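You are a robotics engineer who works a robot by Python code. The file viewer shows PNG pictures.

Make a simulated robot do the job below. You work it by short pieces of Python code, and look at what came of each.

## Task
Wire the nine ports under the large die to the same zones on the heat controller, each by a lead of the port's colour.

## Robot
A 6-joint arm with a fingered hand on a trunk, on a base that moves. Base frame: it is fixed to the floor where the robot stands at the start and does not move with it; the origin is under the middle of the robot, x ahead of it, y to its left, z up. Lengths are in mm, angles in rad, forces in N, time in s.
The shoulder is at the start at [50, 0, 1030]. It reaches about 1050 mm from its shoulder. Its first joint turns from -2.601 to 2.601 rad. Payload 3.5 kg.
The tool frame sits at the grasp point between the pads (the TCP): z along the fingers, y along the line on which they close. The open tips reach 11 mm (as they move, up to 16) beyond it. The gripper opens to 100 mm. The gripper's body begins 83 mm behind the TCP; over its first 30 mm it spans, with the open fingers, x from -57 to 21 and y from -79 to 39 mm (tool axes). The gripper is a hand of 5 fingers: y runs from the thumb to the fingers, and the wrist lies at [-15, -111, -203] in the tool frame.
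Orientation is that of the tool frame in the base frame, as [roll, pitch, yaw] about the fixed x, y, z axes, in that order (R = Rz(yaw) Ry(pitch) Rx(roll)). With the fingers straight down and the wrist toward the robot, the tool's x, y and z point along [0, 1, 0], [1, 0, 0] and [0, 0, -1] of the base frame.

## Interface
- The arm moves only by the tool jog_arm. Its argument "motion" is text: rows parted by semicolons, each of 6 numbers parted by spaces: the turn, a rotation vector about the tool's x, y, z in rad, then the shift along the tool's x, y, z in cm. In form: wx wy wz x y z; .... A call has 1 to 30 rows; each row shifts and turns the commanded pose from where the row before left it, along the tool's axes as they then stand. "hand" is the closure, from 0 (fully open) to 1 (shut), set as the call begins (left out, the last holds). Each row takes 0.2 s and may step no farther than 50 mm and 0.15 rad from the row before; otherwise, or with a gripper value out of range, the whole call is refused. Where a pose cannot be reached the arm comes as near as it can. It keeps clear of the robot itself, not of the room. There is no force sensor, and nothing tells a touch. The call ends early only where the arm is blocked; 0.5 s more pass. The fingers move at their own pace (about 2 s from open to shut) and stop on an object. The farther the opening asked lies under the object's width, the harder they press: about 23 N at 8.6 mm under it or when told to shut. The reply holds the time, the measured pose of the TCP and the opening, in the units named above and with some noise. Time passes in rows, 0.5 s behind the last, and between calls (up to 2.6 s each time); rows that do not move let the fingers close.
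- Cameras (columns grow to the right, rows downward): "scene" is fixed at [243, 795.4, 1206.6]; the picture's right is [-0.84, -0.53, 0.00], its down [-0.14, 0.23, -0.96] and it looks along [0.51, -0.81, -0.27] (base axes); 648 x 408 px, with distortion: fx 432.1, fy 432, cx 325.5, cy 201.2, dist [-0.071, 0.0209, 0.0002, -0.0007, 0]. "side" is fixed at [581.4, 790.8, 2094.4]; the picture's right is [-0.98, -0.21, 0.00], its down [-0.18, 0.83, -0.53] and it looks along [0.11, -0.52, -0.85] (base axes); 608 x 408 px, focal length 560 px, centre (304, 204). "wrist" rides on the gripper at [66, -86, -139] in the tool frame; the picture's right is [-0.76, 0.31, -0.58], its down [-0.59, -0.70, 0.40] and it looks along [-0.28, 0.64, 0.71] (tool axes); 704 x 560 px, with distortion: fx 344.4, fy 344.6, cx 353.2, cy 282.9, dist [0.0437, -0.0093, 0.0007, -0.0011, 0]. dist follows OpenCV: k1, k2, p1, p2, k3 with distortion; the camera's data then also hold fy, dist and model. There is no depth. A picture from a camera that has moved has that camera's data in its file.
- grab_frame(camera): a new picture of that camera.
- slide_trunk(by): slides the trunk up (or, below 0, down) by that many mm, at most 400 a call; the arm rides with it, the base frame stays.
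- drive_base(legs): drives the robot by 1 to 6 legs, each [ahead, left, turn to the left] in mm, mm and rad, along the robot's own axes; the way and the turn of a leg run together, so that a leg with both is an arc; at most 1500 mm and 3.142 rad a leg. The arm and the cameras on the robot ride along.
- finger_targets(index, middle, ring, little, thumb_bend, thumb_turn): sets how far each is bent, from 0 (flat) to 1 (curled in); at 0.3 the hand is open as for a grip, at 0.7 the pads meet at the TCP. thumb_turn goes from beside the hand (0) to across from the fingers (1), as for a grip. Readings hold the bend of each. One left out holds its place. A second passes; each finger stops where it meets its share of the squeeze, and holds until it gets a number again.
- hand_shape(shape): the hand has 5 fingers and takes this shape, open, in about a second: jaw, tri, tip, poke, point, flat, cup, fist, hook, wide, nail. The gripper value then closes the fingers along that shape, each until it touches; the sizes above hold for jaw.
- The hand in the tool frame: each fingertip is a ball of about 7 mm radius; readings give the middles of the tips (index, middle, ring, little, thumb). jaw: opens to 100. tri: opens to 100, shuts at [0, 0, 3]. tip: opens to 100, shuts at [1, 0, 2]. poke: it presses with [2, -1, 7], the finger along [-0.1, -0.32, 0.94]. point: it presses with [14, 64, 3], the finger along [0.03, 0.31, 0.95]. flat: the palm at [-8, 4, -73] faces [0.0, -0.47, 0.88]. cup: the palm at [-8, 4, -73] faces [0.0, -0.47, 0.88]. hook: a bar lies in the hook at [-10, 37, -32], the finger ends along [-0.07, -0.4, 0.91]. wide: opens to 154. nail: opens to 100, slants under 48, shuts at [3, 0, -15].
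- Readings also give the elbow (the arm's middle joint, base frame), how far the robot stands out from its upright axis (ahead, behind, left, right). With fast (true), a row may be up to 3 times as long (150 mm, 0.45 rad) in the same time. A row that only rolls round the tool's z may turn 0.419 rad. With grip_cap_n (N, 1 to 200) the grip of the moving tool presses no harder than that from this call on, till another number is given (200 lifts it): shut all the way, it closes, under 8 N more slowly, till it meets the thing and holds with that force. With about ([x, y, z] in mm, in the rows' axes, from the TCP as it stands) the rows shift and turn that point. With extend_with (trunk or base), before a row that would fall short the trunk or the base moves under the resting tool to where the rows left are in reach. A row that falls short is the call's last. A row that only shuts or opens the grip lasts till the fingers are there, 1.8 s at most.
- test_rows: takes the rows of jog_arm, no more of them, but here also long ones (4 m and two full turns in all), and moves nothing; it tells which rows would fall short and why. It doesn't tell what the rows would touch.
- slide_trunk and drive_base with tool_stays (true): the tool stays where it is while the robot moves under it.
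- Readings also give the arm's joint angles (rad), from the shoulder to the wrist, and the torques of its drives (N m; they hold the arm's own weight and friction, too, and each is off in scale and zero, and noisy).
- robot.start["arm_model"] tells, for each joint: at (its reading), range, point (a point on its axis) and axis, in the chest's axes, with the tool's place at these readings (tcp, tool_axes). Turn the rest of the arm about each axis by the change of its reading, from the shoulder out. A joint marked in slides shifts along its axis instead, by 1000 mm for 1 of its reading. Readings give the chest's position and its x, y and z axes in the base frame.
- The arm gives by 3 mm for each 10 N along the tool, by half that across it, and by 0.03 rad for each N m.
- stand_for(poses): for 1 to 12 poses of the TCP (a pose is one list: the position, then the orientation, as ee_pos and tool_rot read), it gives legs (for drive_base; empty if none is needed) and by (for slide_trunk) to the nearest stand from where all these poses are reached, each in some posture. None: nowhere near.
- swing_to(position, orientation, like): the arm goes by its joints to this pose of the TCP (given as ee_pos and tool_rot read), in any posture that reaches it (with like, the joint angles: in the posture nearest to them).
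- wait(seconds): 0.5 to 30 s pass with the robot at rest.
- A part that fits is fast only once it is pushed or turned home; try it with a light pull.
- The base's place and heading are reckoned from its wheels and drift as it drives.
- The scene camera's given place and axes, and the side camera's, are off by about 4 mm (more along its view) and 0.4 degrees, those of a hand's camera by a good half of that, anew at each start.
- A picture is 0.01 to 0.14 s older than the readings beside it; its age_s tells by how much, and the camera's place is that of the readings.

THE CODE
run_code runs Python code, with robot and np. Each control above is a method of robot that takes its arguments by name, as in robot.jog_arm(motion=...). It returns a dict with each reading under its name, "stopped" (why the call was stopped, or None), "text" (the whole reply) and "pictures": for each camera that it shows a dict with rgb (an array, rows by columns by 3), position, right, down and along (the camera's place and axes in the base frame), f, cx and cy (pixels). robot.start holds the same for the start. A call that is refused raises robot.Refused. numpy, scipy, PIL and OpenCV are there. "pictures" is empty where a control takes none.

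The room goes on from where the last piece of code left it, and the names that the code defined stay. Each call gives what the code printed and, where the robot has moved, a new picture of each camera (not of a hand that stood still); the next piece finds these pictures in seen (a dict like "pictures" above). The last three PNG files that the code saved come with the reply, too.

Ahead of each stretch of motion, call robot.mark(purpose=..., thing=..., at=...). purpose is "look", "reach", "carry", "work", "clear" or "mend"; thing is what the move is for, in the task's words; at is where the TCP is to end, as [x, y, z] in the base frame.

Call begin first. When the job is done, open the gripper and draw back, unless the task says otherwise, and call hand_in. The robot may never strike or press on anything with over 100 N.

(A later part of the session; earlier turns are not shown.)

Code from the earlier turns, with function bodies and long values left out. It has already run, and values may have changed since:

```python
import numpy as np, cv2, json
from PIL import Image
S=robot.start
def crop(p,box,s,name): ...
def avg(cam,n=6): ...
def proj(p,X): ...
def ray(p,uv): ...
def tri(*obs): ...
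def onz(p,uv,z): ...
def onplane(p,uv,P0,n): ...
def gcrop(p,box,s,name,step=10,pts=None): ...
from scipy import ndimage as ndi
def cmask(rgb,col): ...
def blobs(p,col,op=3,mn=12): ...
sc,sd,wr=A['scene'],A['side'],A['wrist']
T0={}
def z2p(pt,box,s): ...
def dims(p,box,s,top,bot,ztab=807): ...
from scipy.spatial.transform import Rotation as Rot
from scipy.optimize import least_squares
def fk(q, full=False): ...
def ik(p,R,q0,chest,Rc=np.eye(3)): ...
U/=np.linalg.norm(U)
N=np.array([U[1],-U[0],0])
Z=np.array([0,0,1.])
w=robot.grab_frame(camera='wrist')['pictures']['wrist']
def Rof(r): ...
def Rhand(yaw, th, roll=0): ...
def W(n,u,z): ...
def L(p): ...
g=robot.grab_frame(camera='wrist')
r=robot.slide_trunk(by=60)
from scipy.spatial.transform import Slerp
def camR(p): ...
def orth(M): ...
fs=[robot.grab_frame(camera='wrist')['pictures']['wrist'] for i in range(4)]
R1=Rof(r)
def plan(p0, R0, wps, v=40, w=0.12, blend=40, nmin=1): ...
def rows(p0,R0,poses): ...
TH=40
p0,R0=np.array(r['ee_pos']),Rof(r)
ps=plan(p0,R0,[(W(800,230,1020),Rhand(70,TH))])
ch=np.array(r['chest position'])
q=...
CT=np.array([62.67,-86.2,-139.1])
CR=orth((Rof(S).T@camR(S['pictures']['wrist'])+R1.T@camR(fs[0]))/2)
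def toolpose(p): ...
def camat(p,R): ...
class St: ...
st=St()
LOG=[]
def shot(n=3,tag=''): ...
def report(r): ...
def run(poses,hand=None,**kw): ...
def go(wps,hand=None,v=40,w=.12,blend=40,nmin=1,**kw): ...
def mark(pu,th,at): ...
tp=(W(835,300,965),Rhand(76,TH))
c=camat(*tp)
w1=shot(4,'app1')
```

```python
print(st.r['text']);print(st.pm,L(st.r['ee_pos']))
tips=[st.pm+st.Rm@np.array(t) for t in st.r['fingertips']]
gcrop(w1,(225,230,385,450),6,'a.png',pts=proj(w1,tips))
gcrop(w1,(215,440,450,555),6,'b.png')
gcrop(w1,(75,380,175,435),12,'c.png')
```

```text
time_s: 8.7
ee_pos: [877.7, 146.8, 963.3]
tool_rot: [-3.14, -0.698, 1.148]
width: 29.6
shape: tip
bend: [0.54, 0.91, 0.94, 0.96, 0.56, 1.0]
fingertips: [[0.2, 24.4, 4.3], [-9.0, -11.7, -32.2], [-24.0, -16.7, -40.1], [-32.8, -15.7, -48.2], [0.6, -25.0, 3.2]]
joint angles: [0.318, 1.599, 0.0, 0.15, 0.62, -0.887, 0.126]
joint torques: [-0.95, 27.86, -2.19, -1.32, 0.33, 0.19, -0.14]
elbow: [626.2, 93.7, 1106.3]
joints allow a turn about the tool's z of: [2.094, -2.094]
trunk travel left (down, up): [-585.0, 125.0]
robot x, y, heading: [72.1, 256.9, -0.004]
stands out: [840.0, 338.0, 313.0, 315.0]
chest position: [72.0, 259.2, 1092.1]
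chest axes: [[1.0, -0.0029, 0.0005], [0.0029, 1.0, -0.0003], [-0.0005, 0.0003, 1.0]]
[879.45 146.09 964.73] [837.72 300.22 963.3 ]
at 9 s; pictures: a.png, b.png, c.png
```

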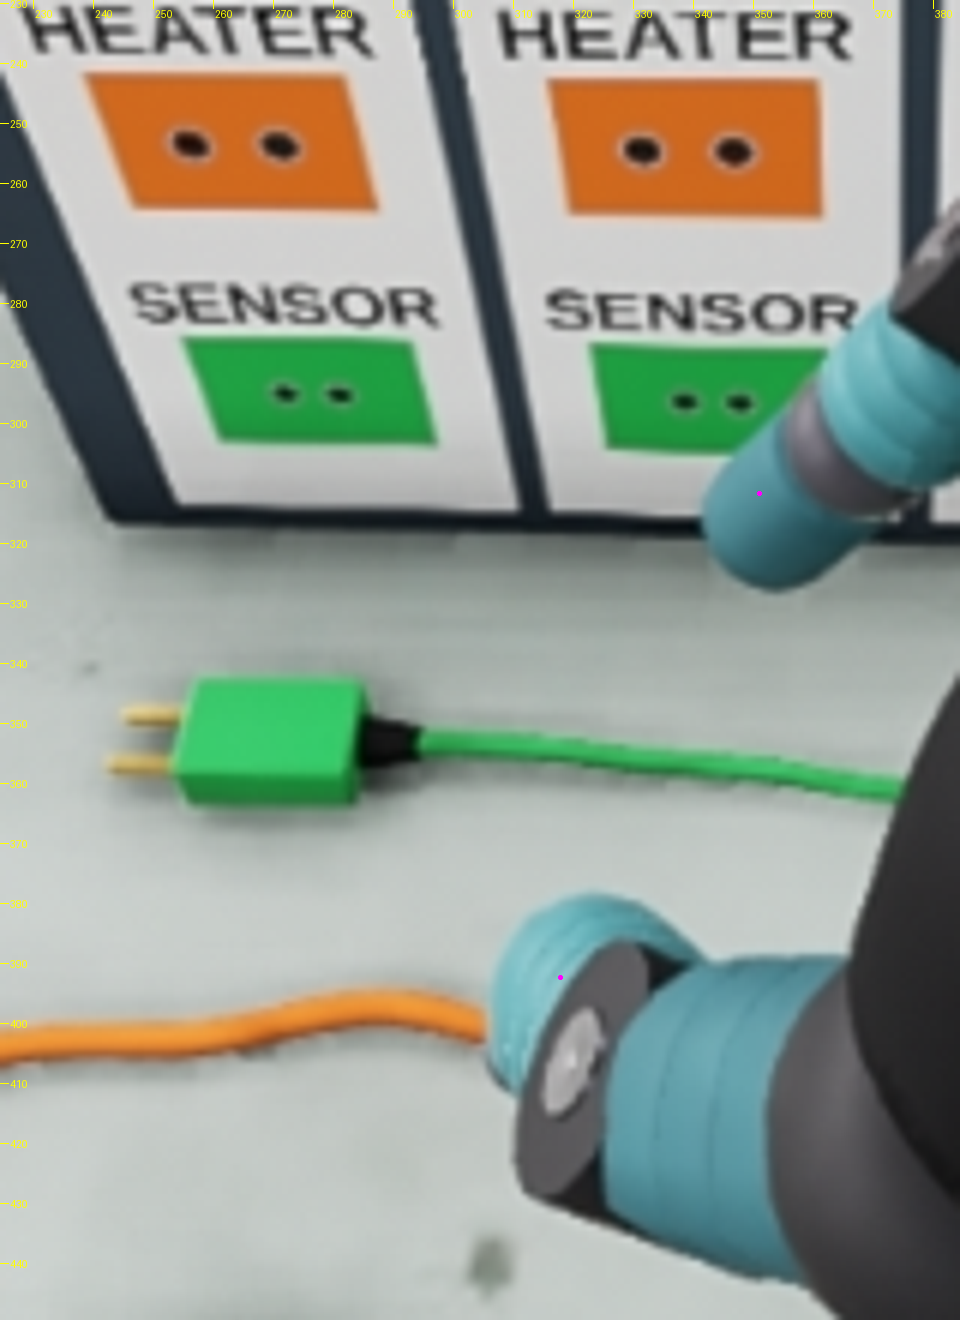

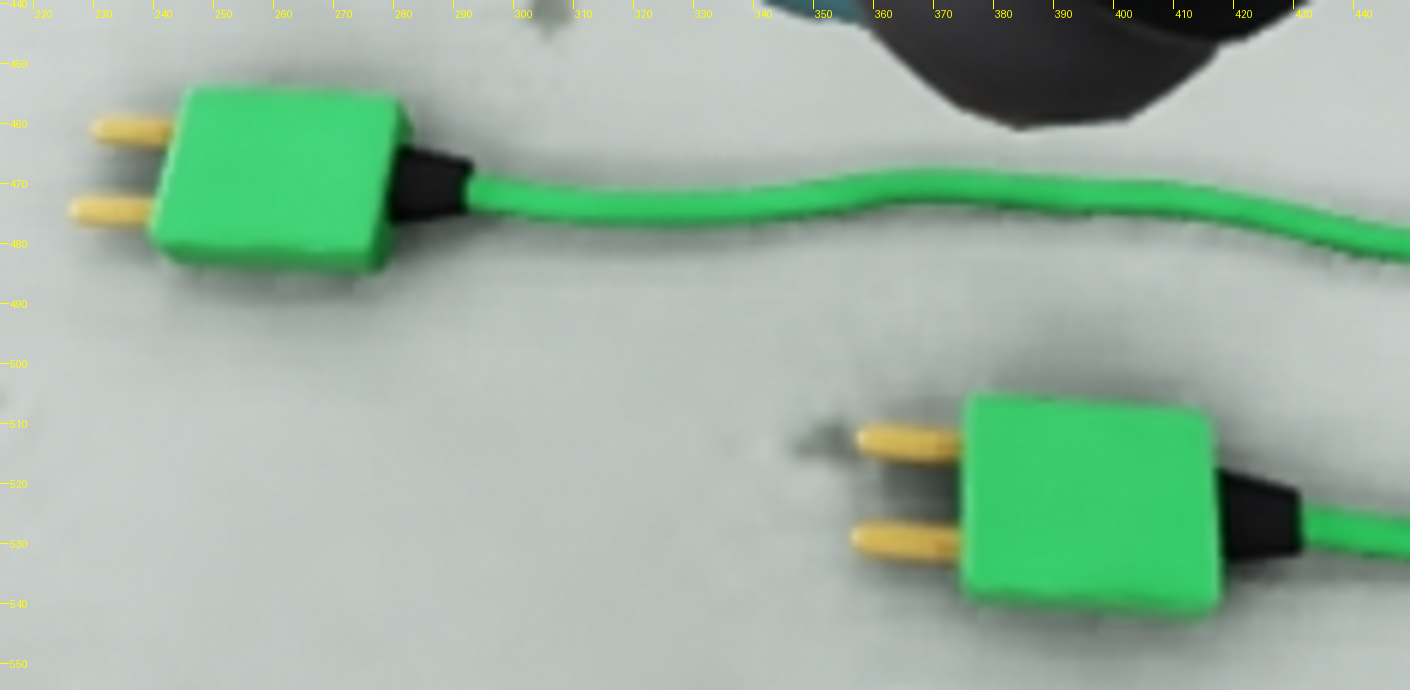

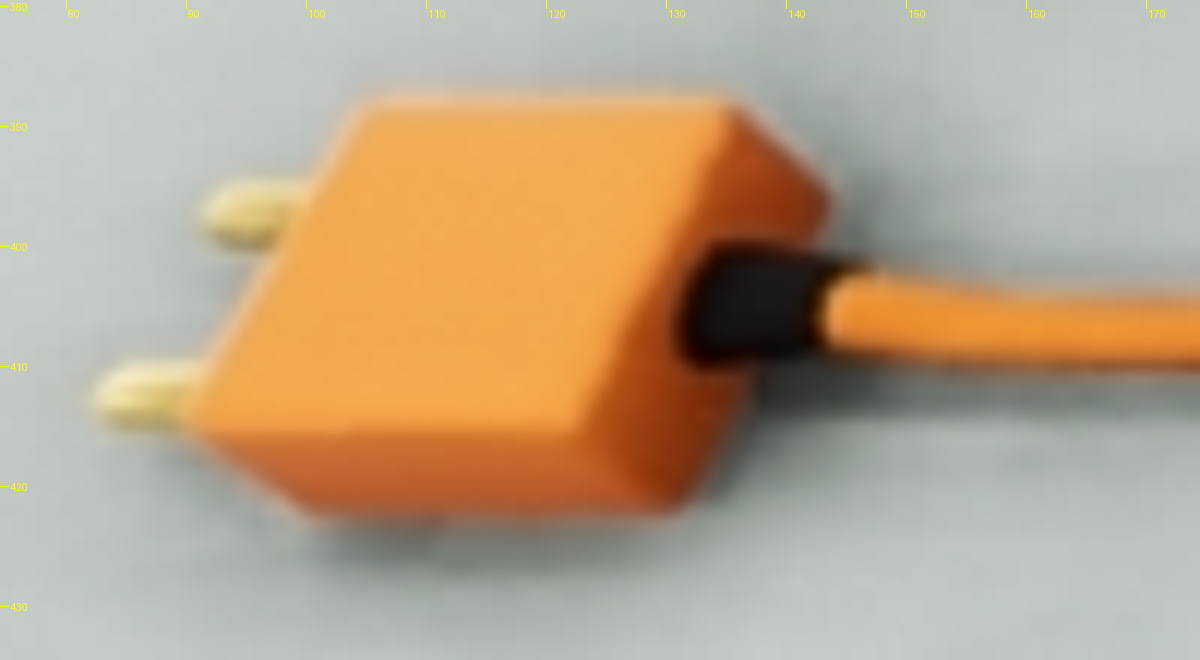

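```python
CT=np.array([66.,-86,-139]);st.pm,st.Rm=toolpose(w1);st.p=st.pm.copy();st.R=st.Rm.copy()
def rect(p,O,eu,ev,ur,vr,s):
    uu,vv=np.meshgrid(np.arange(ur[0],ur[1],1/s),np.arange(vr[0],vr[1],1/s))
    X=O+uu[...,None]*eu+vv[...,None]*ev;uv=proj(p,X.reshape(-1,3)).reshape(uu.shape+(2,)).astype(np.float32)
    return cv2.remap(p['rgb'],uv[...,0],uv[...,1],cv2.INTER_CUBIC)
im=rect(w1,W(978,450,1060),-U,-Z,(0,400),(0,270),4)
gcrop(im,(0,0,1600,1080),1,'a.png',step=80)
```

```text
at 9 s; pictures: a.png
```

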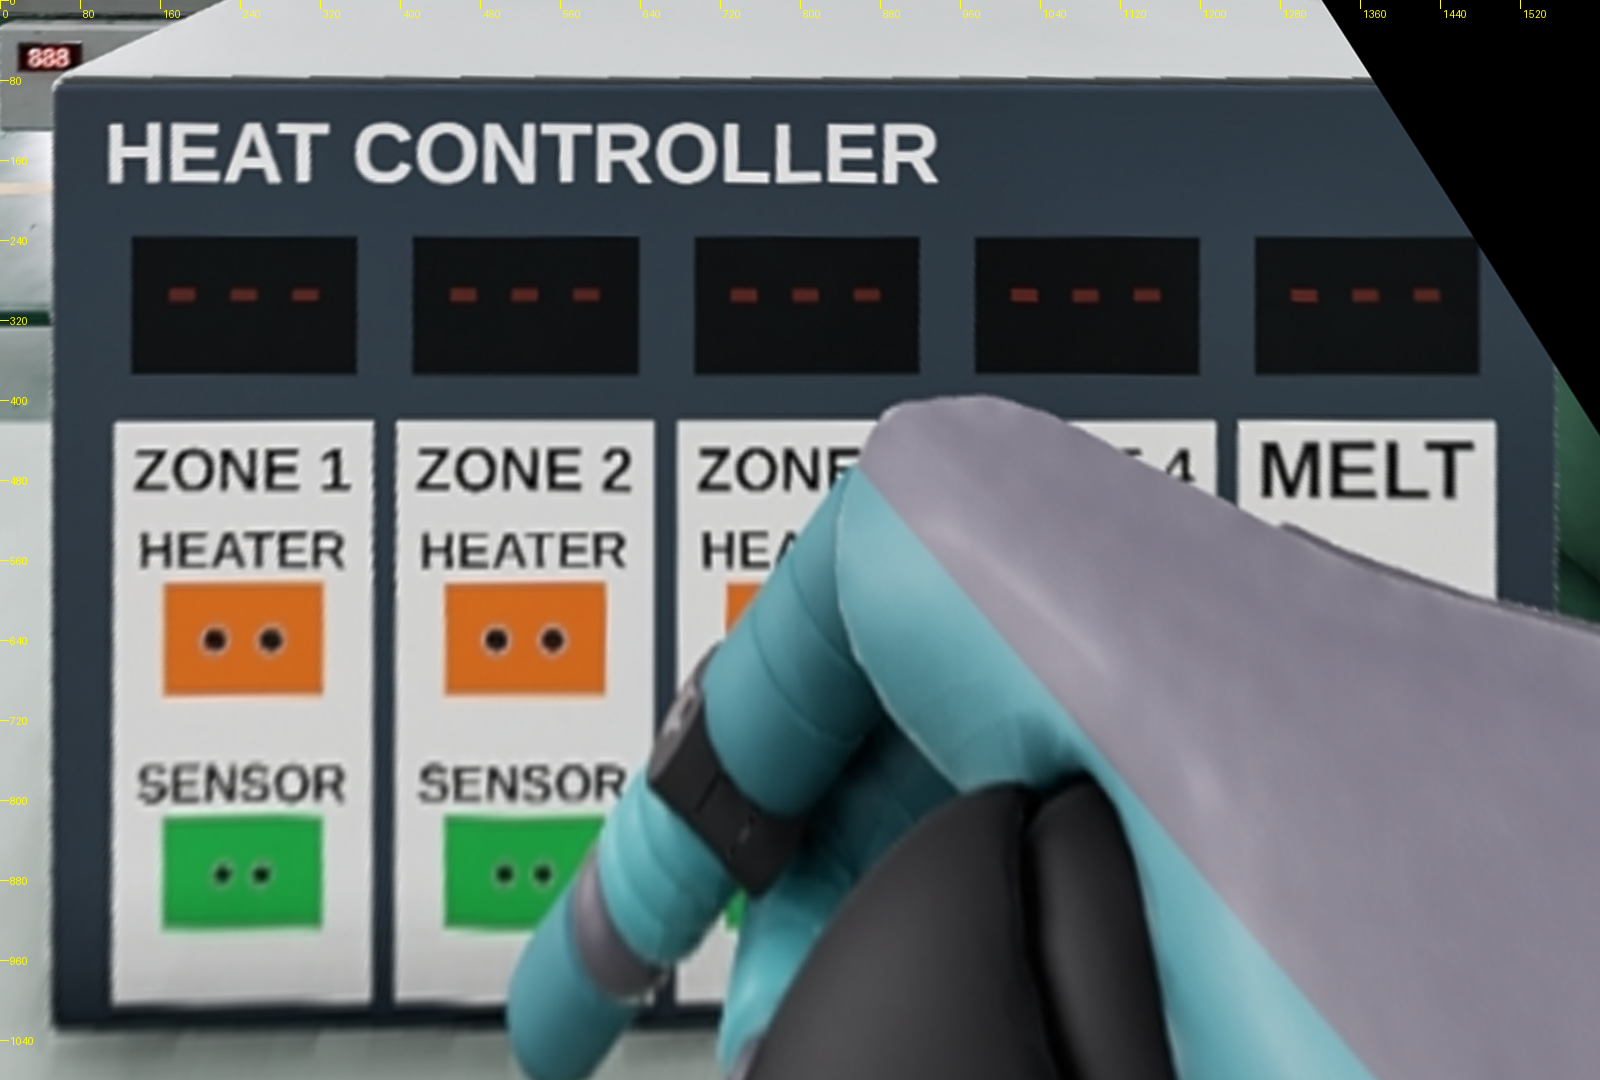

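```python
def samp(img,uv):
    uv=uv.astype(np.float32);sh=uv.shape[:-1]
    return np.stack([ndi.map_coordinates(img[...,c],[uv[...,1].ravel(),uv[...,0].ravel()],order=1,mode='nearest').reshape(sh) for c in range(img.shape[2])],-1)
def cls(c):
    r,g,b=c[...,0],c[...,1],c[...,2];mx=c.max(-1);mn=c.min(-1);o=np.full(r.shape,'?',dtype='U1')
    o[(mx-mn<0.12*mx)&(mn>95)&(g>=(r+b)/2-4)]='w'
    o[(mx<125)&(b>r+5)&(b>=g)&(g>r+1)&(g-r<30)&(b-r<45)]='d'
    o[(mx<34)]='k'
    o[(r-b>75)&(r-g>35)&(g>b+10)]='o'
    o[(g-r>45)&(g-b>35)]='g'
    o[(b-r>55)&(b-g>35)]='b'
    return o
# hand outline in the wrist picture (pinch nearly shut), generous
HM=np.zeros((560,704),np.uint8)
cv2.fillPoly(HM,[np.array([(445,193),(500,193),(570,222),(704,255),(704,560),(590,560),(505,410),(415,468),(372,468),(300,432),(298,378),(330,350),(334,310),(368,268),(400,232)],np.int32)],1)
PD=dict(pw=20.,ph=14.,hb=58.,cw=32.3,c0=-32.,c1=113.,dw=28.,d0=124.4,d1=158.6)
def panel_edges(which,D,step=2.5):
    # returns points (a,b), outward normals, inside and outside class
    rs=[]
    for k in range(5):
        a=70.*k;melt=(k==4) if which=='C' else (k==0)
        if melt: rs.append((a-D['pw'],a+D['pw'],D['hb']/2-D['ph'],D['hb']/2+D['ph'],'b','w',40,28))
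        else:
            rs.append((a-D['pw'],a+D['pw'],-D['ph'],D['ph'],'g','w',40,28));rs.append((a-D['pw'],a+D['pw'],D['hb']-D['ph'],D['hb']+D['ph'],'o','w',40,28))
        rs.append((a-D['cw'],a+D['cw'],D['c0'],D['c1'],'w','d' if which=='C' else 'x',64,145))
        if which=='C': rs.append((a-D['dw'],a+D['dw'],D['d0'],D['d1'],'k','d',56,34))
    P_=[];Nn=[];ci=[];co=[]
    for a0,a1,b0,b1,i_,o_,w_,h_ in rs:
        for t in np.linspace(2/w_,1-2/w_,int(w_/step)):
            P_+=[(a0+t*(a1-a0),b0),(a0+t*(a1-a0),b1)];Nn+=[(0,-1),(0,1)];ci+=[i_]*2;co+=[o_]*2
        for t in np.linspace(2/h_,1-2/h_,int(h_/step)):
            P_+=[(a0,b0+t*(b1-b0)),(a1,b0+t*(b1-b0))];Nn+=[(-1,0),(1,0)];ci+=[i_]*2;co+=[o_]*2
    return np.array(P_),np.array(Nn,float),np.array(ci),np.array(co)
def pan3(pose,ab): O,M=pose;return O+ab[...,0:1]*M[:,0]+ab[...,1:2]*M[:,1]
def find_edges(p,X,Xt,Xo,rng,ci=None,co=None,mask=None,d=1.6,mincon=18):
    img=p['rgb'].astype(float);uv=proj(p,X);t=proj(p,Xt)-uv;t/=np.linalg.norm(t,axis=1,keepdims=True)+1e-9
    nn=np.stack([-t[:,1],t[:,0]],1);nn*=np.sign(np.sum(nn*(proj(p,Xo)-uv),1))[:,None]
    ss=np.arange(-rng-d-.5,rng+d+.51,.1);pr=samp(img,uv[:,None]+ss[None,:,None]*nn[:,None]);k=int(round(d/.1))
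    gr=np.linalg.norm(pr[:,10:]-pr[:,:-10],axis=-1);gr=np.pad(gr,((0,0),(5,5)))
    okk=np.zeros(gr.shape,bool);okk[:,k+5:-k-5]=True
    if ci is not None:
        C=cls(pr);ins=np.roll(C,k,1);out=np.roll(C,-k,1)
        lum=pr.mean(-1);dk=np.roll(lum,k,1)-np.roll(lum,-k,1)>30
        okk&=(ins==ci[:,None])&((out==co[:,None])|((co[:,None]=='x')&dk&~np.isin(out,list('ogb'))))
    g2=np.where(okk,gr,0)*np.exp(-.5*(ss/(1.5*rng))**2);j=g2.argmax(1);I=np.arange(len(j));good=g2[I,j]>mincon*.4
    j=np.clip(j,k,len(ss)-k-1);a=pr[I,j-k];b=pr[I,j+k];e=b-a;con=np.linalg.norm(e,axis=1)
    idx=j[:,None]+np.arange(-k,k+1)[None];fr=np.einsum('ijk,ik->ij',pr[I[:,None],idx]-a[:,None],e)/(con**2+1e-9)[:,None]
    s=ss[j]+d-np.trapezoid(fr,dx=.1,axis=1) if hasattr(np,'trapezoid') else ss[j]+d-np.trapz(fr,dx=.1,axis=1)
    q=uv+s[:,None]*nn
    good&=(con>mincon)&(q[:,0]>4)&(q[:,0]<img.shape[1]-5)&(q[:,1]>4)&(q[:,1]<img.shape[0]-5)&((X-p['position'])@p['along']>20)
    if mask is not None: good&=mask[np.clip(q[:,1].round().astype(int),0,mask.shape[0]-1),np.clip(q[:,0].round().astype(int),0,mask.shape[1]-1)]==0
    return q,nn,good
def upd(pose,x): return pose[0]+x[:3],Rot.from_rotvec(x[3:6]).as_matrix()@pose[1]
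def panel_obs(p,which,pose,D,rng,mask=None):
    ab,nb,ci,co=panel_edges(which,D);tb=np.stack([-nb[:,1],nb[:,0]],1)
    return find_edges(p,pan3(pose,ab),pan3(pose,ab+.3*tb),pan3(pose,ab+.3*nb),rng,ci,co,HM if mask is None else mask)
def fit_panel(p,which,pose,D,rngs=(8,4,2,1.5),free=(),mask=None,rotprior=0.,show=None,quiet=False):
    D=dict(D);M0=pose[1]
    for rng in rngs:
        q,nn,good=panel_obs(p,which,pose,D,rng,mask)
        def res(x):
            D2=dict(D);D2.update({k:D[k]+v for k,v in zip(free,x[6:])});ps=upd(pose,x)
            ab=panel_edges(which,D2)[0] if free else ab0
            return np.r_[np.sum((proj(p,pan3(ps,ab[good]))-q[good])*nn[good],1),rotprior*Rot.from_matrix(ps[1]@M0.T).as_rotvec(),1e-3*x]
        ab0=panel_edges(which,D)[0]
        s=least_squares(res,np.zeros(6+len(free)),loss='cauchy',f_scale=max(.25,rng/6),x_scale=[1,1,1,.01,.01,.01]+[1]*len(free))
        pose=upd(pose,s.x);D.update({k:D[k]+v for k,v in zip(free,s.x[6:])})
    e=s.fun[:good.sum()]
    if not quiet: print('panel',which,'n',good.sum(),'mad %.2f'%np.median(abs(e)),'O',L(pose[0]),'rot',np.degrees(L(Rot.from_matrix(pose[1]@MP.T).as_rotvec())))
    if show: gcrop(p,(0,0,704,560),2,show,step=50,pts=q[good])
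    return pose,D
MP=np.stack([-U,Z,-N],1)
PC=(W(977,389.3,841.7),MP)
PC1,PD1=fit_panel(w1,'C',PC,PD,free=tuple(PD),show='a.png');print({k:round(v,2) for k,v in PD1.items()})
```

```text
panel C n 911 mad 0.07 O [976.44 388.78 843.67] rot [0.12 0.17 0.18]
{'pw': np.float64(19.82), 'ph': np.float64(13.89), 'hb': np.float64(58.0), 'cw': np.float64(32.21), 'c0': np.float64(-32.2), 'c1': np.float64(112.11), 'dw': np.float64(28.07), 'd0': np.float64(123.58), 'd1': np.float64(157.82)}
at 9 s; pictures: a.png
```

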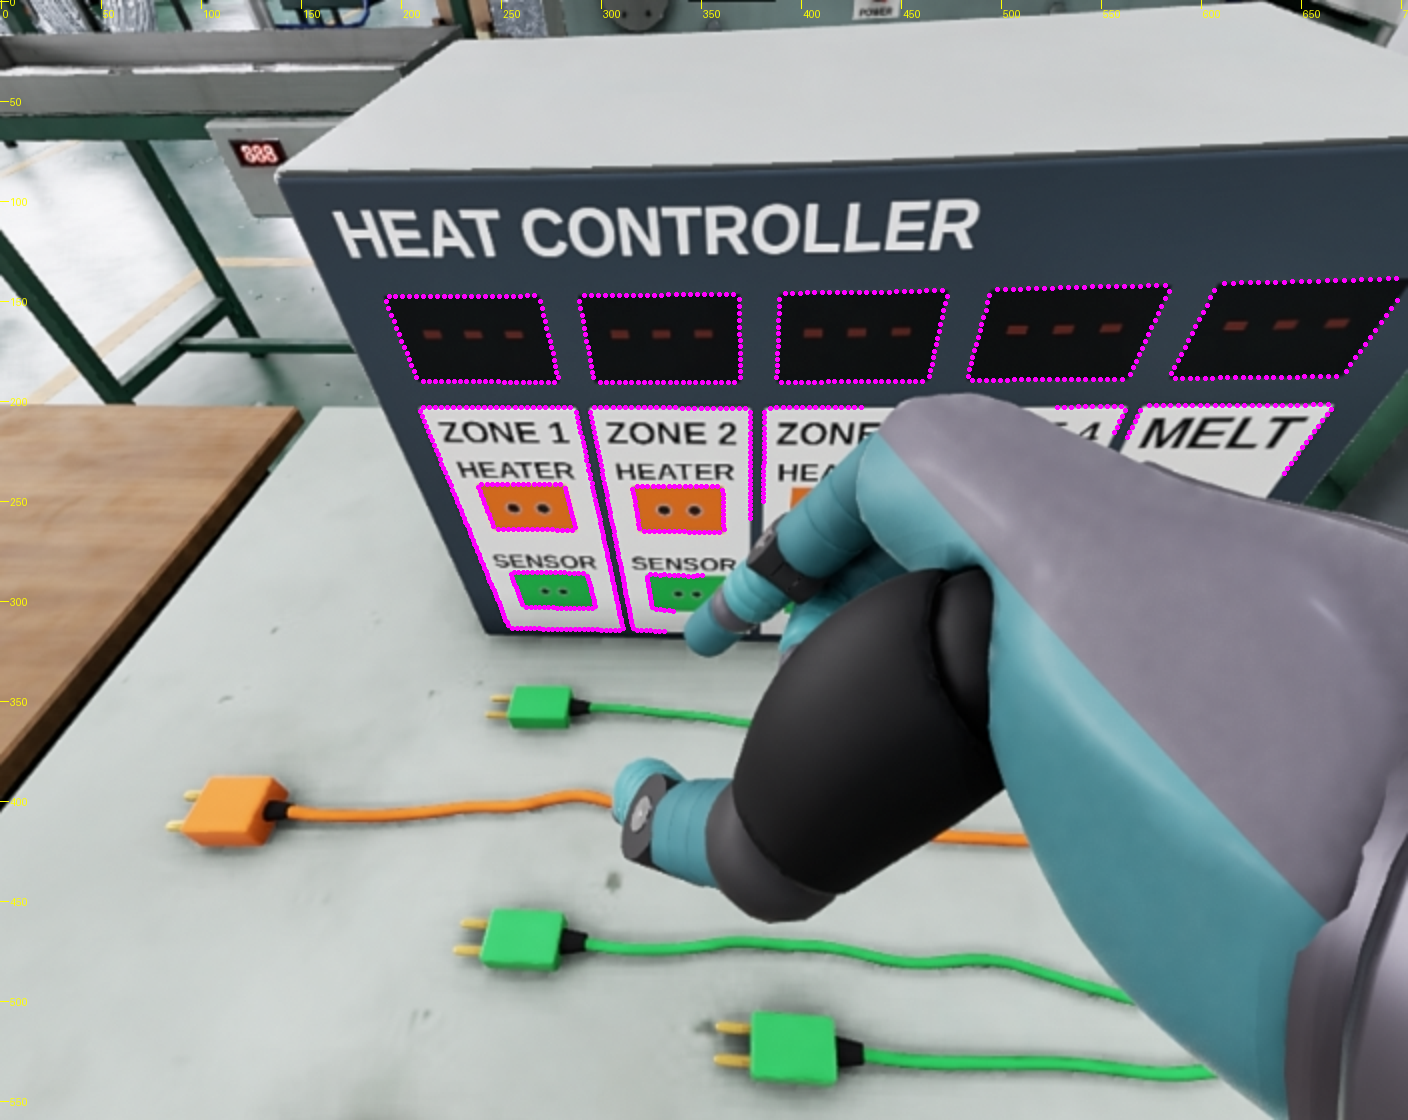

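```python
PL={'g':dict(L=28.,W=20.,H=11.,pl=12.,ps=4.8,pr=1.6,bl=9.,br0=4.2,br1=3.2),'o':dict(L=30.,W=26.,H=18.,pl=14.,ps=7.,pr=2.4,bl=9.,br0=5.,br1=4.),'b':dict(L=28.,W=16.,H=15.,pl=12.,ps=0.,pr=3.,bl=9.,br0=4.2,br1=3.2)}
RR=1.0
def hitbox(c,X,lo,hi):
    d=X-c
    with np.errstate(all='ignore'):
        t1=(lo-c)/d;t2=(hi-c)/d
    tn=np.minimum(t1,t2).max(1);tf=np.maximum(t1,t2).min(1)
    return (tn<tf)&(tn<1-1e-3)
def plug_edges(D,c,sel=None):
    # c: camera in plug frame. returns points, tangents, outward dirs, kind, visible
    Lh=np.array([D['L'],D['W'],D['H']])/2;C0=np.array([-Lh[0],0,0]);X=[];Tn=[];On=[];K=[];V=[];I3=np.eye(3)
    for ax in range(3):
        i,j=[k for k in range(3) if k!=ax]
        for si in(-1,1):
            for sj in(-1,1):
                n1,n2=si*I3[i],sj*I3[j];n=[14,10,6][ax]
                P_=C0+n1*(Lh[i]-RR)+n2*(Lh[j]-RR)+np.linspace(-1,1,n)[:,None]*I3[ax]*(Lh[ax]-2)
                v=c-P_.mean(0);v1,v2=v@n1>RR,v@n2>RR;m=(n1+n2)/2**.5
                o=np.cross(I3[ax],v);o/=np.linalg.norm(o);o*=np.sign(o@m)
                X.append(P_+RR*(m if(v1 and v2) else o));Tn+=[I3[ax]]*n;On+=[o]*n;K+=['i' if(v1 and v2) else 's']*n;V+=[v1 or v2]*n
    for y in ([-D['ps'],D['ps']] if D['ps']>0 else [0]):
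        v=c-np.array([D['pl']/2,y,0]);o=np.cross(I3[0],v);o/=np.linalg.norm(o)
        for sg in(-1,1):
            xs=np.linspace(1,D['pl']-2.2*D['pr'],7);X.append(np.array([[x,y,0] for x in xs])+sg*o*D['pr']);Tn+=[I3[0]]*7;On+=[sg*o]*7;K+=['p']*7;V+=[True]*7
        f=np.cross(v,o);f/=np.linalg.norm(f);f*=np.sign(f[0]);rt=.6*D['pr']
        for a in(-.4,0,.4):
            e=np.cos(a)*f+np.sin(a)*o;X.append([np.array([D['pl']-rt,y,0])+rt*e]);Tn.append(np.cross(e,v)/np.linalg.norm(v));On.append(e);K.append('t');V.append(True)
    v=c-np.array([-D['L']-4,0,0]);o=np.cross(I3[0],v);o/=np.linalg.norm(o)
    for sg in(-1,1):
        ks=np.linspace(.3,.85,5);X.append(np.array([np.array([-D['L']-k*D['bl'],0,0])+sg*o*(D['br0']+k*(D['br1']-D['br0'])) for k in ks]));Tn+=[I3[0]]*5;On+=[sg*o]*5;K+=['b']*5;V+=[True]*5
    X=np.concatenate(X);K=np.array(K);V=np.array(V)
    V&=~(np.isin(K,['p','t','b'])&hitbox(c,X,C0-Lh-.6,C0+Lh+.6))
    V&=~((K!='b')&hitbox(c,X,np.array([-D['L']-D['bl']-15,-D['br0']-.7,-D['br0']-.7]),np.array([-D['L'],D['br0']+.7,D['br0']+.7])))
    return X,np.array(Tn),np.array(On),K,V
def plug_obs(p,col,pose,D,rng,mask):
    O,M=pose;X,Tn,On,K,V=plug_edges(D,M.T@(p['position']-O));f=lambda Y:O+Y@M.T
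    q,nn,good=find_edges(p,f(X),f(X+.2*Tn),f(X+.2*On),rng,mask=mask,d=1.3,mincon=16)
    img=p['rgb'].astype(float);ins=samp(img,q-1.6*nn);ci=cls(ins)
    yel=(ins[:,0]>ins[:,2]+25)&(ins[:,1]>ins[:,2]+15)&(ins[:,0]>=ins[:,1]-5)&(ins[:,1]>.68*ins[:,0])
    good&=V&np.where(np.isin(K,['s','i']),ci==col,np.where(K=='b',ins.max(1)<55,yel))
    return q,nn,good,K
WK={'s':1,'i':.5,'p':1,'t':1,'b':.5}
def plug_res(p,pose,D,ob):
    q,nn,good,K=ob;O,M=pose;X=plug_edges(D,M.T@(p['position']-O))[0]
    return np.sum((proj(p,O+X[good]@M.T)-q[good])*nn[good],1)*np.array([WK[k] for k in K[good]])
def Ryaw(yaw):
    d=np.cos(np.radians(yaw))*N+np.sin(np.radians(yaw))*U;return np.stack([d,np.cross(Z,d),Z],1)
def ypr(M): return Rot.from_matrix(Ryaw(0).T@M).as_euler('ZYX',degrees=True)
def fit_plug(p,col,pose,prior,rngs=(5,3,2,1.2,1.2),free=(),mask=None,D=None,quiet=False):
    D=dict(D or PL[col]);mask=HM if mask is None else mask
    for rng in rngs:
        ob=plug_obs(p,col,pose,D,rng,mask);ng=ob[2].sum()
        fr=free if rng<=2 else ()
        def res(x):
            D2=dict(D);D2.update({k:D[k]+v for k,v in zip(fr,x[6:])});ps=upd(pose,x)
            e=plug_res(p,ps,D2,ob);fs_=max(.3,rng/4);e=np.sign(e)*fs_*np.sqrt(np.log1p((e/fs_)**2))
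            return np.r_[e,prior(ps,D2),1e-2*x]
        s=least_squares(res,np.zeros(6+len(fr)),x_scale=[1,1,1,.05,.05,.05]+[1]*len(fr))
        pose=upd(pose,s.x);D.update({k:D[k]+v for k,v in zip(fr,s.x[6:])})
    if not quiet: print('plug',col,'n',ng,'mad %.2f'%np.median(abs(s.fun[:ng])) if ng else '','front',L(pose[0]),'ypr',ypr(pose[1]))
    return pose,D,ob
def showplug(p,col,pose,ob=None,name='a.png',D=None,s=9,half=(55,45),extra=None):
    from PIL import ImageDraw
    D=D or PL[col];O,M=pose;X,_,_,K,V=plug_edges(D,M.T@(p['position']-O));uv=proj(p,O+X[V]@M.T);c=proj(p,O-8*M[:,0])[0]
    box=(int(c[0]-half[0]),int(c[1]-half[1]),int(c[0]+half[0]),int(c[1]+half[1]));I=gcrop(p,box,s,None,pts=uv);Dr=ImageDraw.Draw(I)
    if ob is not None:
        for u,v in ob[0][ob[2]]:
            x=(u-box[0]+.5)*s;y=(v-box[1]+.5)*s;Dr.ellipse([x-1.5,y-1.5,x+1.5,y+1.5],fill='white')
    if extra is not None:
        for u,v in proj(p,extra):
            x=(u-box[0]+.5)*s;y=(v-box[1]+.5)*s;Dr.ellipse([x-3,y-3,x+3,y+3],outline='red')
    if name:I.save(name)
    return I
def flat(zt): return lambda ps,D: np.r_[20*(ps[0][2]-D['H']/2-zt),2000*ps[1][2,0],2000*ps[1][2,1]]
ZT=805.7
def lying(p,col,uv,yaw,zt=None,**kw):
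    zt=ZT if zt is None else zt;D=kw.get('D') or PL[col];c=onz(p,uv,zt+D['H']/2);M=Ryaw(yaw)
    return fit_plug(p,col,(c+M[:,0]*D['L']/2,M),flat(zt),**kw)
ims=[]
for col,uv in [('g',(269.5,353)),('g',(261,469.5)),('g',(396,524)),('o',(117,405))]:
    ps,D,ob=lying(w1,col,uv,90,free=('L','W','H','pl','ps','pr'));print({k:round(float(v),2) for k,v in D.items()});ims.append(showplug(w1,col,ps,ob,None,D,s=7,half=(50,35)))
def tile(ims,nc,name):
    w=max(i.width for i in ims);h=max(i.height for i in ims);nr=-(-len(ims)//nc);I=Image.new('RGB',(w*nc,h*nr))
    for k,i in enumerate(ims): I.paste(i,(w*(k%nc),h*(k//nc)))
    I.save(name)
tile(ims,2,'a.png')
```

```text
plug g n 113 mad 0.10 front [926.3  404.87 811.16] ypr [91.44 -0.   -0.  ]
{'L': 28.81, 'W': 18.75, 'H': 10.91, 'pl': 12.54, 'ps': 4.88, 'pr': 0.06, 'bl': 9.0, 'br0': 4.2, 'br1': 3.2}
plug g n 116 mad 0.14 front [821.84 386.18 811.46] ypr [89.49 -0.    0.  ]
{'L': 28.89, 'W': 18.61, 'H': 11.52, 'pl': 12.35, 'ps': 4.64, 'pr': 1.38, 'bl': 9.0, 'br0': 4.2, 'br1': 3.2}
plug g n 118 mad 0.14 front [793.08 281.84 809.96] ypr [89.94 -0.   -0.  ]
{'L': 29.66, 'W': 19.23, 'H': 8.53, 'pl': 13.05, 'ps': 4.73, 'pr': 1.48, 'bl': 9.0, 'br0': 4.2, 'br1': 3.2}
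plug o n 101 mad 0.07 front [867.05 529.89 813.74] ypr [91.49 -0.   -0.  ]
{'L': 29.07, 'W': 25.02, 'H': 16.08, 'pl': 13.53, 'ps': 6.97, 'pr': 2.72, 'bl': 9.0, 'br0': 5.0, 'br1': 4.0}
at 9 s; pictures: a.png
```

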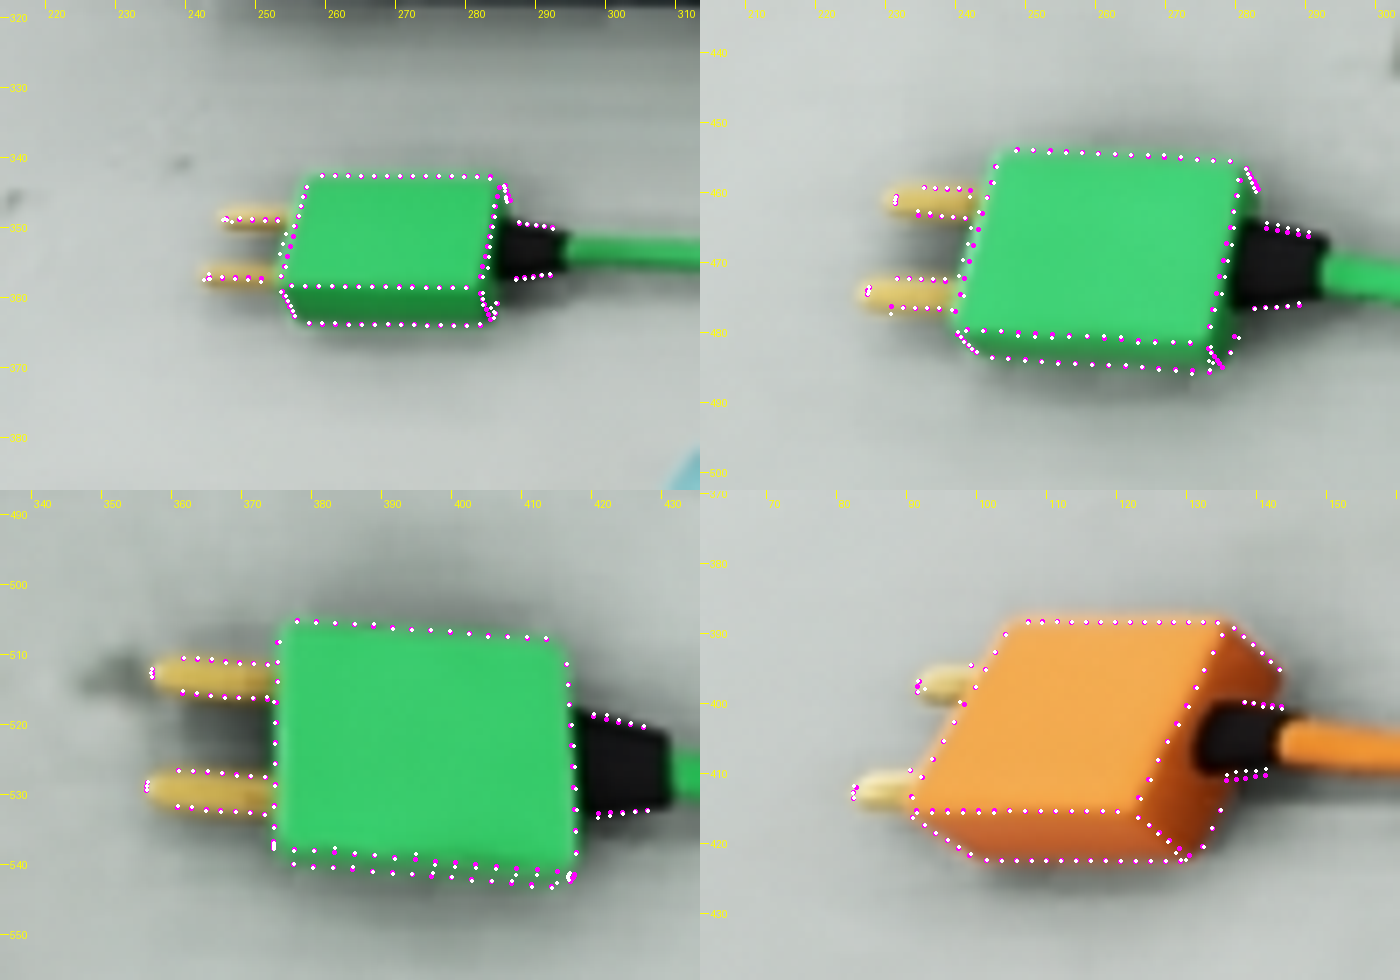

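```python
PL['g'].update(L=29.,W=18.8,H=11.,pl=12.5,ps=4.75,pr=1.5);PL['o'].update(L=29.,W=25.,H=16.,pl=13.5,ps=7.,pr=2.5)
def circ(p,c,rad,a0=0,a1=360,n=36):
    v=c-p['position'];v=v/np.linalg.norm(v);e1=p['right']-v*(p['right']@v);e1/=np.linalg.norm(e1);e2=np.cross(v,e1)
    a=np.radians(np.linspace(a0,a1,n))[:,None];o=np.cos(a)*e1+np.sin(a)*e2
    return c+rad*o,np.cross(v,o),o
ims=[]
for p,tips in [(w,[[1.1,55.7,-.3],[.5,-57.1,2.6]]),(w1,[[.2,24.4,4.3],[.6,-25,3.2]])]:
    pm,Rm=toolpose(p)
    for t in tips:
        c=pm+Rm@np.array(t);uv=proj(p,c)[0]
        ims.append(gcrop(p,(uv[0]-30,uv[1]-25,uv[0]+30,uv[1]+25),11,None,pts=np.r_[[uv],proj(p,circ(p,c,7)[0])]))
tile(ims,2,'a.png')
```

```text
at 9 s; pictures: a.png
```

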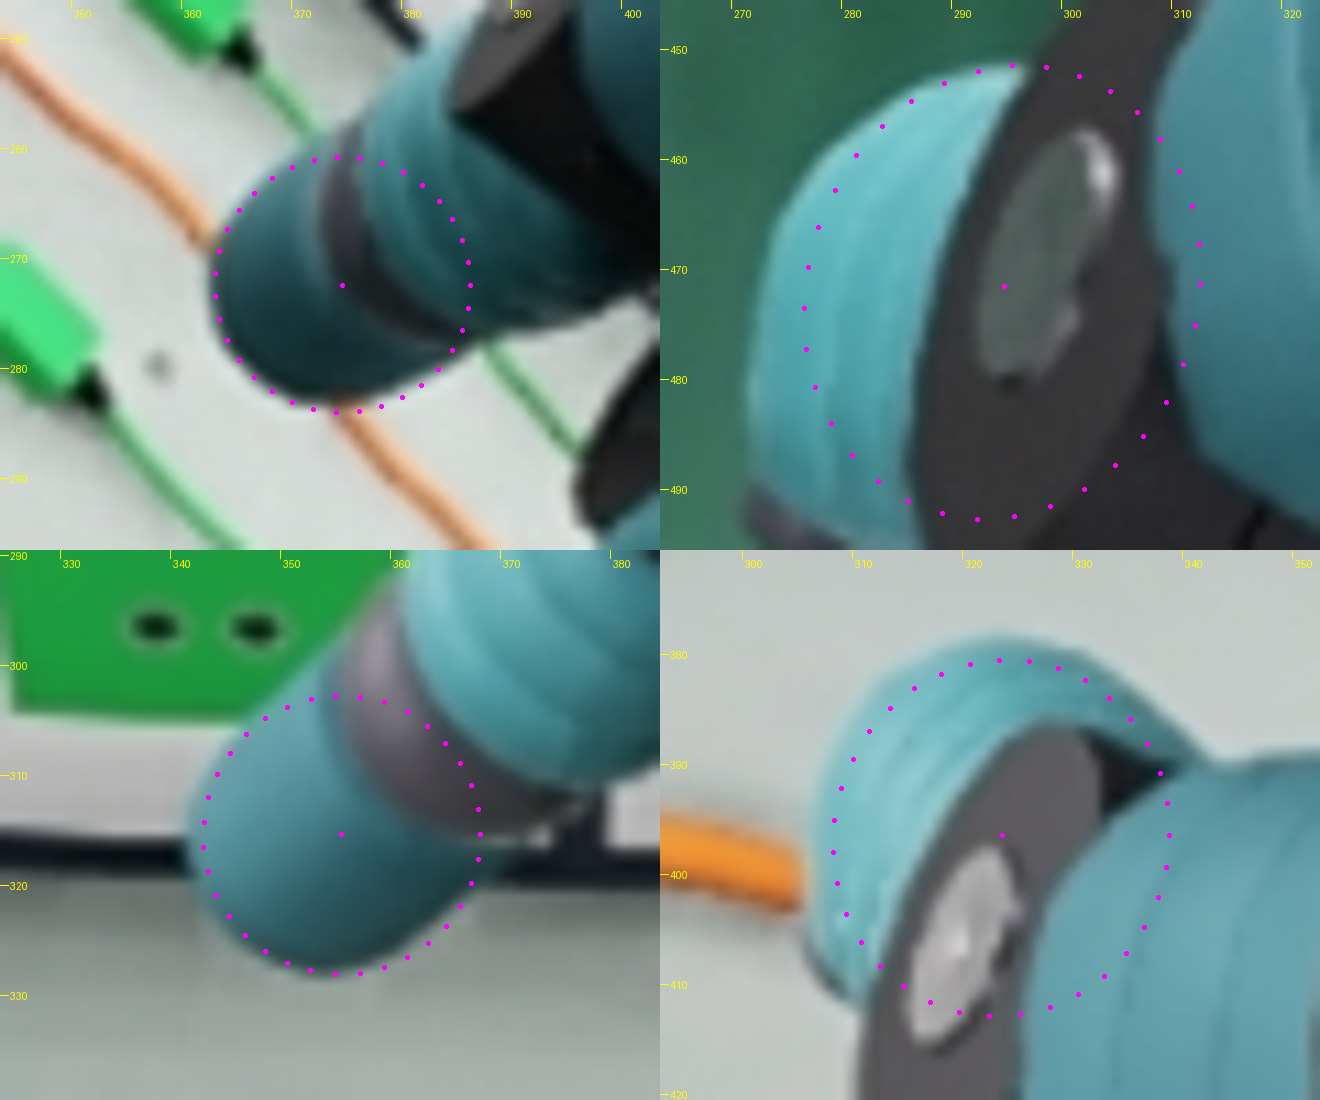

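```python
import inspect
_fe=find_edges
def find_edges(p,X,Xt,Xo,rng,ci=None,co=None,mask=None,d=1.6,mincon=18,valid=None):
    img=p['rgb'].astype(float);uv=proj(p,X);t=proj(p,Xt)-uv;t/=np.linalg.norm(t,axis=1,keepdims=True)+1e-9
    nn=np.stack([-t[:,1],t[:,0]],1);nn*=np.where(np.sum(nn*(proj(p,Xo)-uv),1)<0,-1,1)[:,None]
    ss=np.arange(-rng-d-.5,rng+d+.51,.1);pr=samp(img,uv[:,None]+ss[None,:,None]*nn[:,None]);k=int(round(d/.1))
    gr=np.linalg.norm(pr[:,10:]-pr[:,:-10],axis=-1);gr=np.pad(gr,((0,0),(5,5)))
    okk=np.zeros(gr.shape,bool);okk[:,k+5:-k-5]=True
    if ci is not None:
        C=cls(pr);ins=np.roll(C,k,1);out=np.roll(C,-k,1)
        lum=pr.mean(-1);dk=np.roll(lum,k,1)-np.roll(lum,-k,1)>30
        okk&=(ins==ci[:,None])&((out==co[:,None])|((co[:,None]=='x')&dk&~np.isin(out,list('ogb'))))
    if valid is not None: okk&=valid(np.roll(pr,k,1),np.roll(pr,-k,1))
    g2=np.where(okk,gr,0)*np.exp(-.5*(ss/(1.5*rng))**2);j=g2.argmax(1);I=np.arange(len(j));good=g2[I,j]>mincon*.4
    j=np.clip(j,k,len(ss)-k-1);a=pr[I,j-k];b=pr[I,j+k];e=b-a;con=np.linalg.norm(e,axis=1)
    idx=j[:,None]+np.arange(-k,k+1)[None];fr=np.einsum('ijk,ik->ij',pr[I[:,None],idx]-a[:,None],e)/(con**2+1e-9)[:,None]
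    s=ss[j]+d-.1*(fr.sum(1)-.5*(fr[:,0]+fr[:,-1]))
    q=uv+s[:,None]*nn
    good&=(con>mincon)&(q[:,0]>4)&(q[:,0]<img.shape[1]-5)&(q[:,1]>4)&(q[:,1]<img.shape[0]-5)&((X-p['position'])@p['along']>20)
    if mask is not None: good&=mask[np.clip(q[:,1].round().astype(int),0,mask.shape[0]-1),np.clip(q[:,0].round().astype(int),0,mask.shape[1]-1)]==0
    return q,nn,good
def isyel(c): return (c[...,0]>c[...,2]+25)&(c[...,1]>c[...,2]+15)&(c[...,0]>=c[...,1]-8)&(c[...,1]>.68*c[...,0])
def plug_obs(p,col,pose,D,rng,mask):
    O,M=pose;X,Tn,On,K,V=plug_edges(D,M.T@(p['position']-O));f=lambda Y:O+Y@M.T;Kc=K[:,None]
    def valid(a,b):
        ca,cb=cls(a),cls(b)
        sv=(ca==col)&((cb!=col)|(np.linalg.norm(a-b,axis=-1)>25));iv=(ca==col)&(cb==col);bv=(a.max(-1)<55)&(b.max(-1)>70)
        pv=isyel(a)&~isyel(b)
        return np.where(Kc=='s',sv,np.where(Kc=='i',iv,np.where(Kc=='b',bv,pv)))
    q,nn,good=find_edges(p,f(X),f(X+.2*Tn),f(X+.2*On),rng,mask=mask,d=1.4,mincon=16,valid=valid)
    return q,nn,good&V,K
def handmask(p,grow=2):
    # fingers by colour, the rest by a fixed outline
    f=p['rgb'].astype(float);r_,g_,b_=f[...,0],f[...,1],f[...,2]
    teal=(b_-r_>18)&(g_-r_>18)&(abs(b_-g_)<.16*np.maximum(b_,g_)+4)
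    reg=np.zeros((560,704),np.uint8);cv2.fillPoly(reg,[np.array([(290,370),(325,330),(345,280),(440,200),(470,300),(420,470),(290,450)],np.int32)],1)
    m=ndi.binary_opening(teal&(reg>0),np.ones((3,3)));m=ndi.binary_dilation(m,iterations=grow).astype(np.uint8)
    cv2.fillPoly(m,[np.array([(445,193),(500,193),(570,222),(704,255),(704,560),(590,560),(505,410),(415,468),(372,468),(312,432),(312,400),(330,385),(362,385),(372,345),(392,315),(372,285),(400,232)],np.int32)],1)
    return m
PIN=np.array([.4,0,3.7])
def grasp_pose(pose,col,back=16.,dyaw=0.,zt=None,lift=0.):
    O,M=pose;R=Rhand(ypr(M)[0]+dyaw,TH);c=O-back*M[:,0];c[2]=(ZT if zt is None else zt)+7.5+lift
    return c-R@PIN,R
g1,_,_=lying(w1,'g',(269.5,353),90)
gp,gR=grasp_pose(g1,'g',dyaw=-1);print(L(gp))
hv=gp+28*Z-10*g1[1][:,0]-6*N
mark('reach','plug of the first green lead',gp)
go([(hv,gR)],v=30)
w2=shot(4,'hover g1L')
PC2,_=fit_panel(w2,'C',PC1,PD1,mask=handmask(w2))
g1b,D,ob=fit_plug(w2,'g',g1,flat(ZT),mask=handmask(w2),free=('L','W','H','pl','ps','pr'));print({k:round(float(v),2) for k,v in D.items()});showplug(w2,'g',g1b,ob,D=D)
```

```text
plug g n 112 mad 0.10 front [926.48 405.01 811.2 ] ypr [90.79  0.   -0.  ]
[926.69 386.33 815.78]
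t 10.8 stop None meas [921.98 377.96 844.59] meas-cmd [1.15 1.63 0.81] rot(deg) [ 0.23 -0.02  0.13] w 29.6 tips [0.2, 24.4, 4.3] [0.6, -25.0, 3.2]
panel C n 382 mad 0.12 O [976.13 387.89 843.17] rot [0.14 0.22 0.34]
plug g n 80 mad 0.12 front [926.63 404.49 810.5 ] ypr [91.48 -0.   -0.  ]
{'L': 28.37, 'W': 18.92, 'H': 9.6, 'pl': 12.75, 'ps': 4.68, 'pr': 1.4, 'bl': 9.0, 'br0': 4.2, 'br1': 3.2}
at 11 s; pictures: scene, wrist, side, a.png
```

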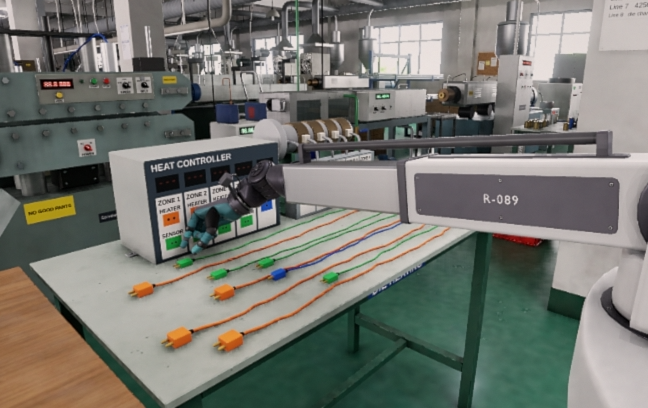

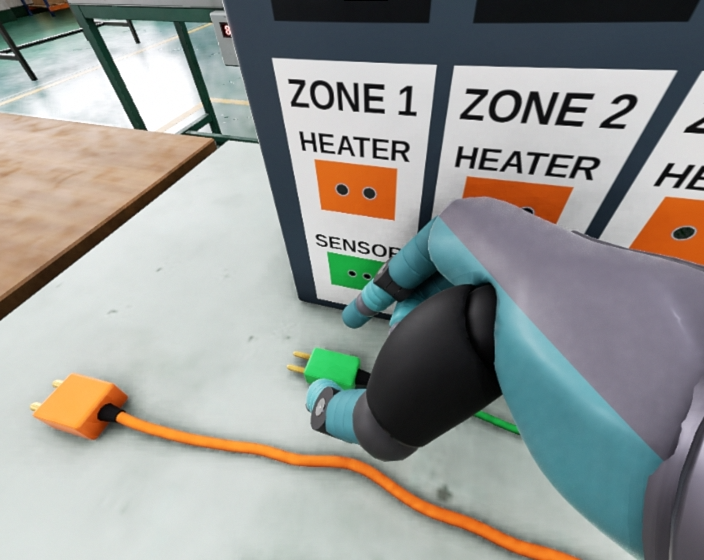

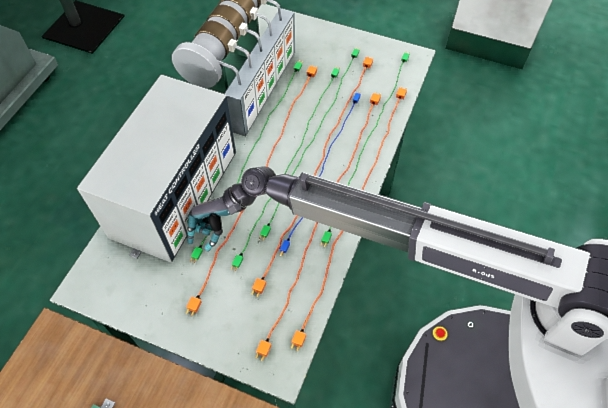

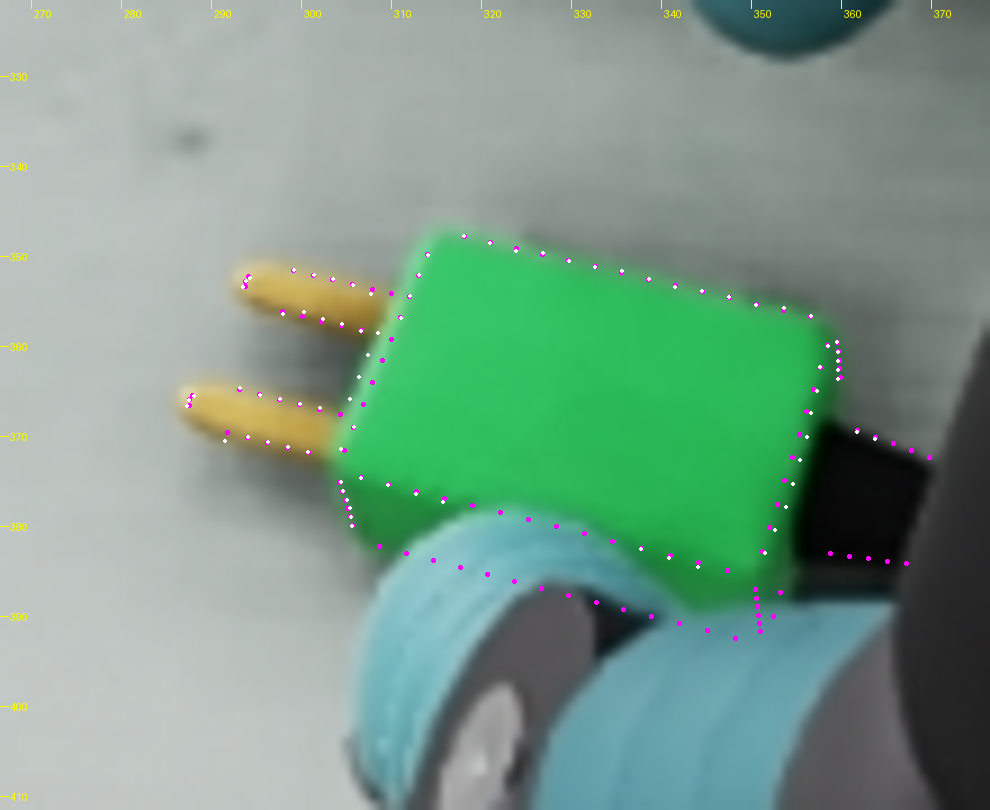

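```python
def recam(p,fit,ref):
    # move the camera so that the panel it sees lies at ref
    Rr=ref[1]@fit[1].T;c=dict(p);c['position']=ref[0]+Rr@(p['position']-fit[0])
    for k in('right','down','along'): c[k]=Rr@p[k]
    return c
def fit_multi(views,col,pose,prior,free=(),rngs=(3,2,1.2,1.2)):
    D=dict(PL[col]);ms=[handmask(p) for p in views]
    for rng in rngs:
        obs=[plug_obs(p,col,pose,D,rng,m) for p,m in zip(views,ms)]
        def res(x):
            D2=dict(D);D2.update({k:D[k]+v for k,v in zip(free,x[6:])});ps=upd(pose,x)
            e=np.concatenate([plug_res(p,ps,D2,ob) for p,ob in zip(views,obs)]);e=np.sign(e)*.35*np.sqrt(np.log1p((e/.35)**2))
            return np.r_[e,prior(ps,D2),1e-2*x]
        s=least_squares(res,np.zeros(6+len(free)),x_scale=[1,1,1,.05,.05,.05]+[1]*len(free))
        pose=upd(pose,s.x);D.update({k:D[k]+v for k,v in zip(free,s.x[6:])})
    print(col,L(pose[0]),ypr(pose[1]),'table',round(pose[0][2]-D['H']/2,2),{k:round(float(D[k]),2) for k in free})
    return pose,D,obs
PREF=(PC2[0],Rot.from_rotvec(Z*np.radians(.26)).as_matrix()@MP)
v1,v2=recam(w1,PC1,PREF),recam(w2,PC2,PREF)
lev=lambda ps,D: np.r_[2000*ps[1][2,0],2000*ps[1][2,1]]
o1,_,_=lying(v1,'o',(117,405),90)
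for vs in [(v1,v2),(w1,w2)]:
    a,Da,oa=fit_multi(vs,'g',g1,lev,('L','W','H','pl','ps','pr'));b,Db,ob=fit_multi(vs,'o',o1,lev,('L','W','H','pl','ps','pr'))
showplug(w2,'o',b,ob[1],D=Db,half=(65,45))
im=rect(v2,pan3(PREF,np.array([-55.,80])),PREF[1][:,0],-PREF[1][:,1],(0,100),(0,130),8);gcrop(im,(0,0,800,1040),1,'b.png',step=40)
```

```text
plug o n 96 mad 0.07 front [866.25 527.93 813.7 ] ypr [91.42 -0.   -0.  ]
g [928.73 405.77 806.26] [91.29 -0.   -0.  ] table 801.0 {'L': 29.01, 'W': 19.23, 'H': 10.52, 'pl': 13.08, 'ps': 4.73, 'pr': 1.4}
o [868.18 532.32 809.28] [91.43 -0.    0.  ] table 801.13 {'L': 29.97, 'W': 25.44, 'H': 16.29, 'pl': 13.56, 'ps': 7.05, 'pr': 2.51}
g [925.12 404.09 813.37] [90.9 -0.  -0. ] table 807.94 {'L': 28.64, 'W': 18.37, 'H': 10.87, 'pl': 11.99, 'ps': 4.59, 'pr': 1.37}
o [867.73 530.68 812.  ] [91.49 -0.    0.  ] table 804.08 {'L': 28.85, 'W': 25.5, 'H': 15.85, 'pl': 16.38, 'ps': 6.84, 'pr': -9.5}
at 11 s; pictures: a.png, b.png
```

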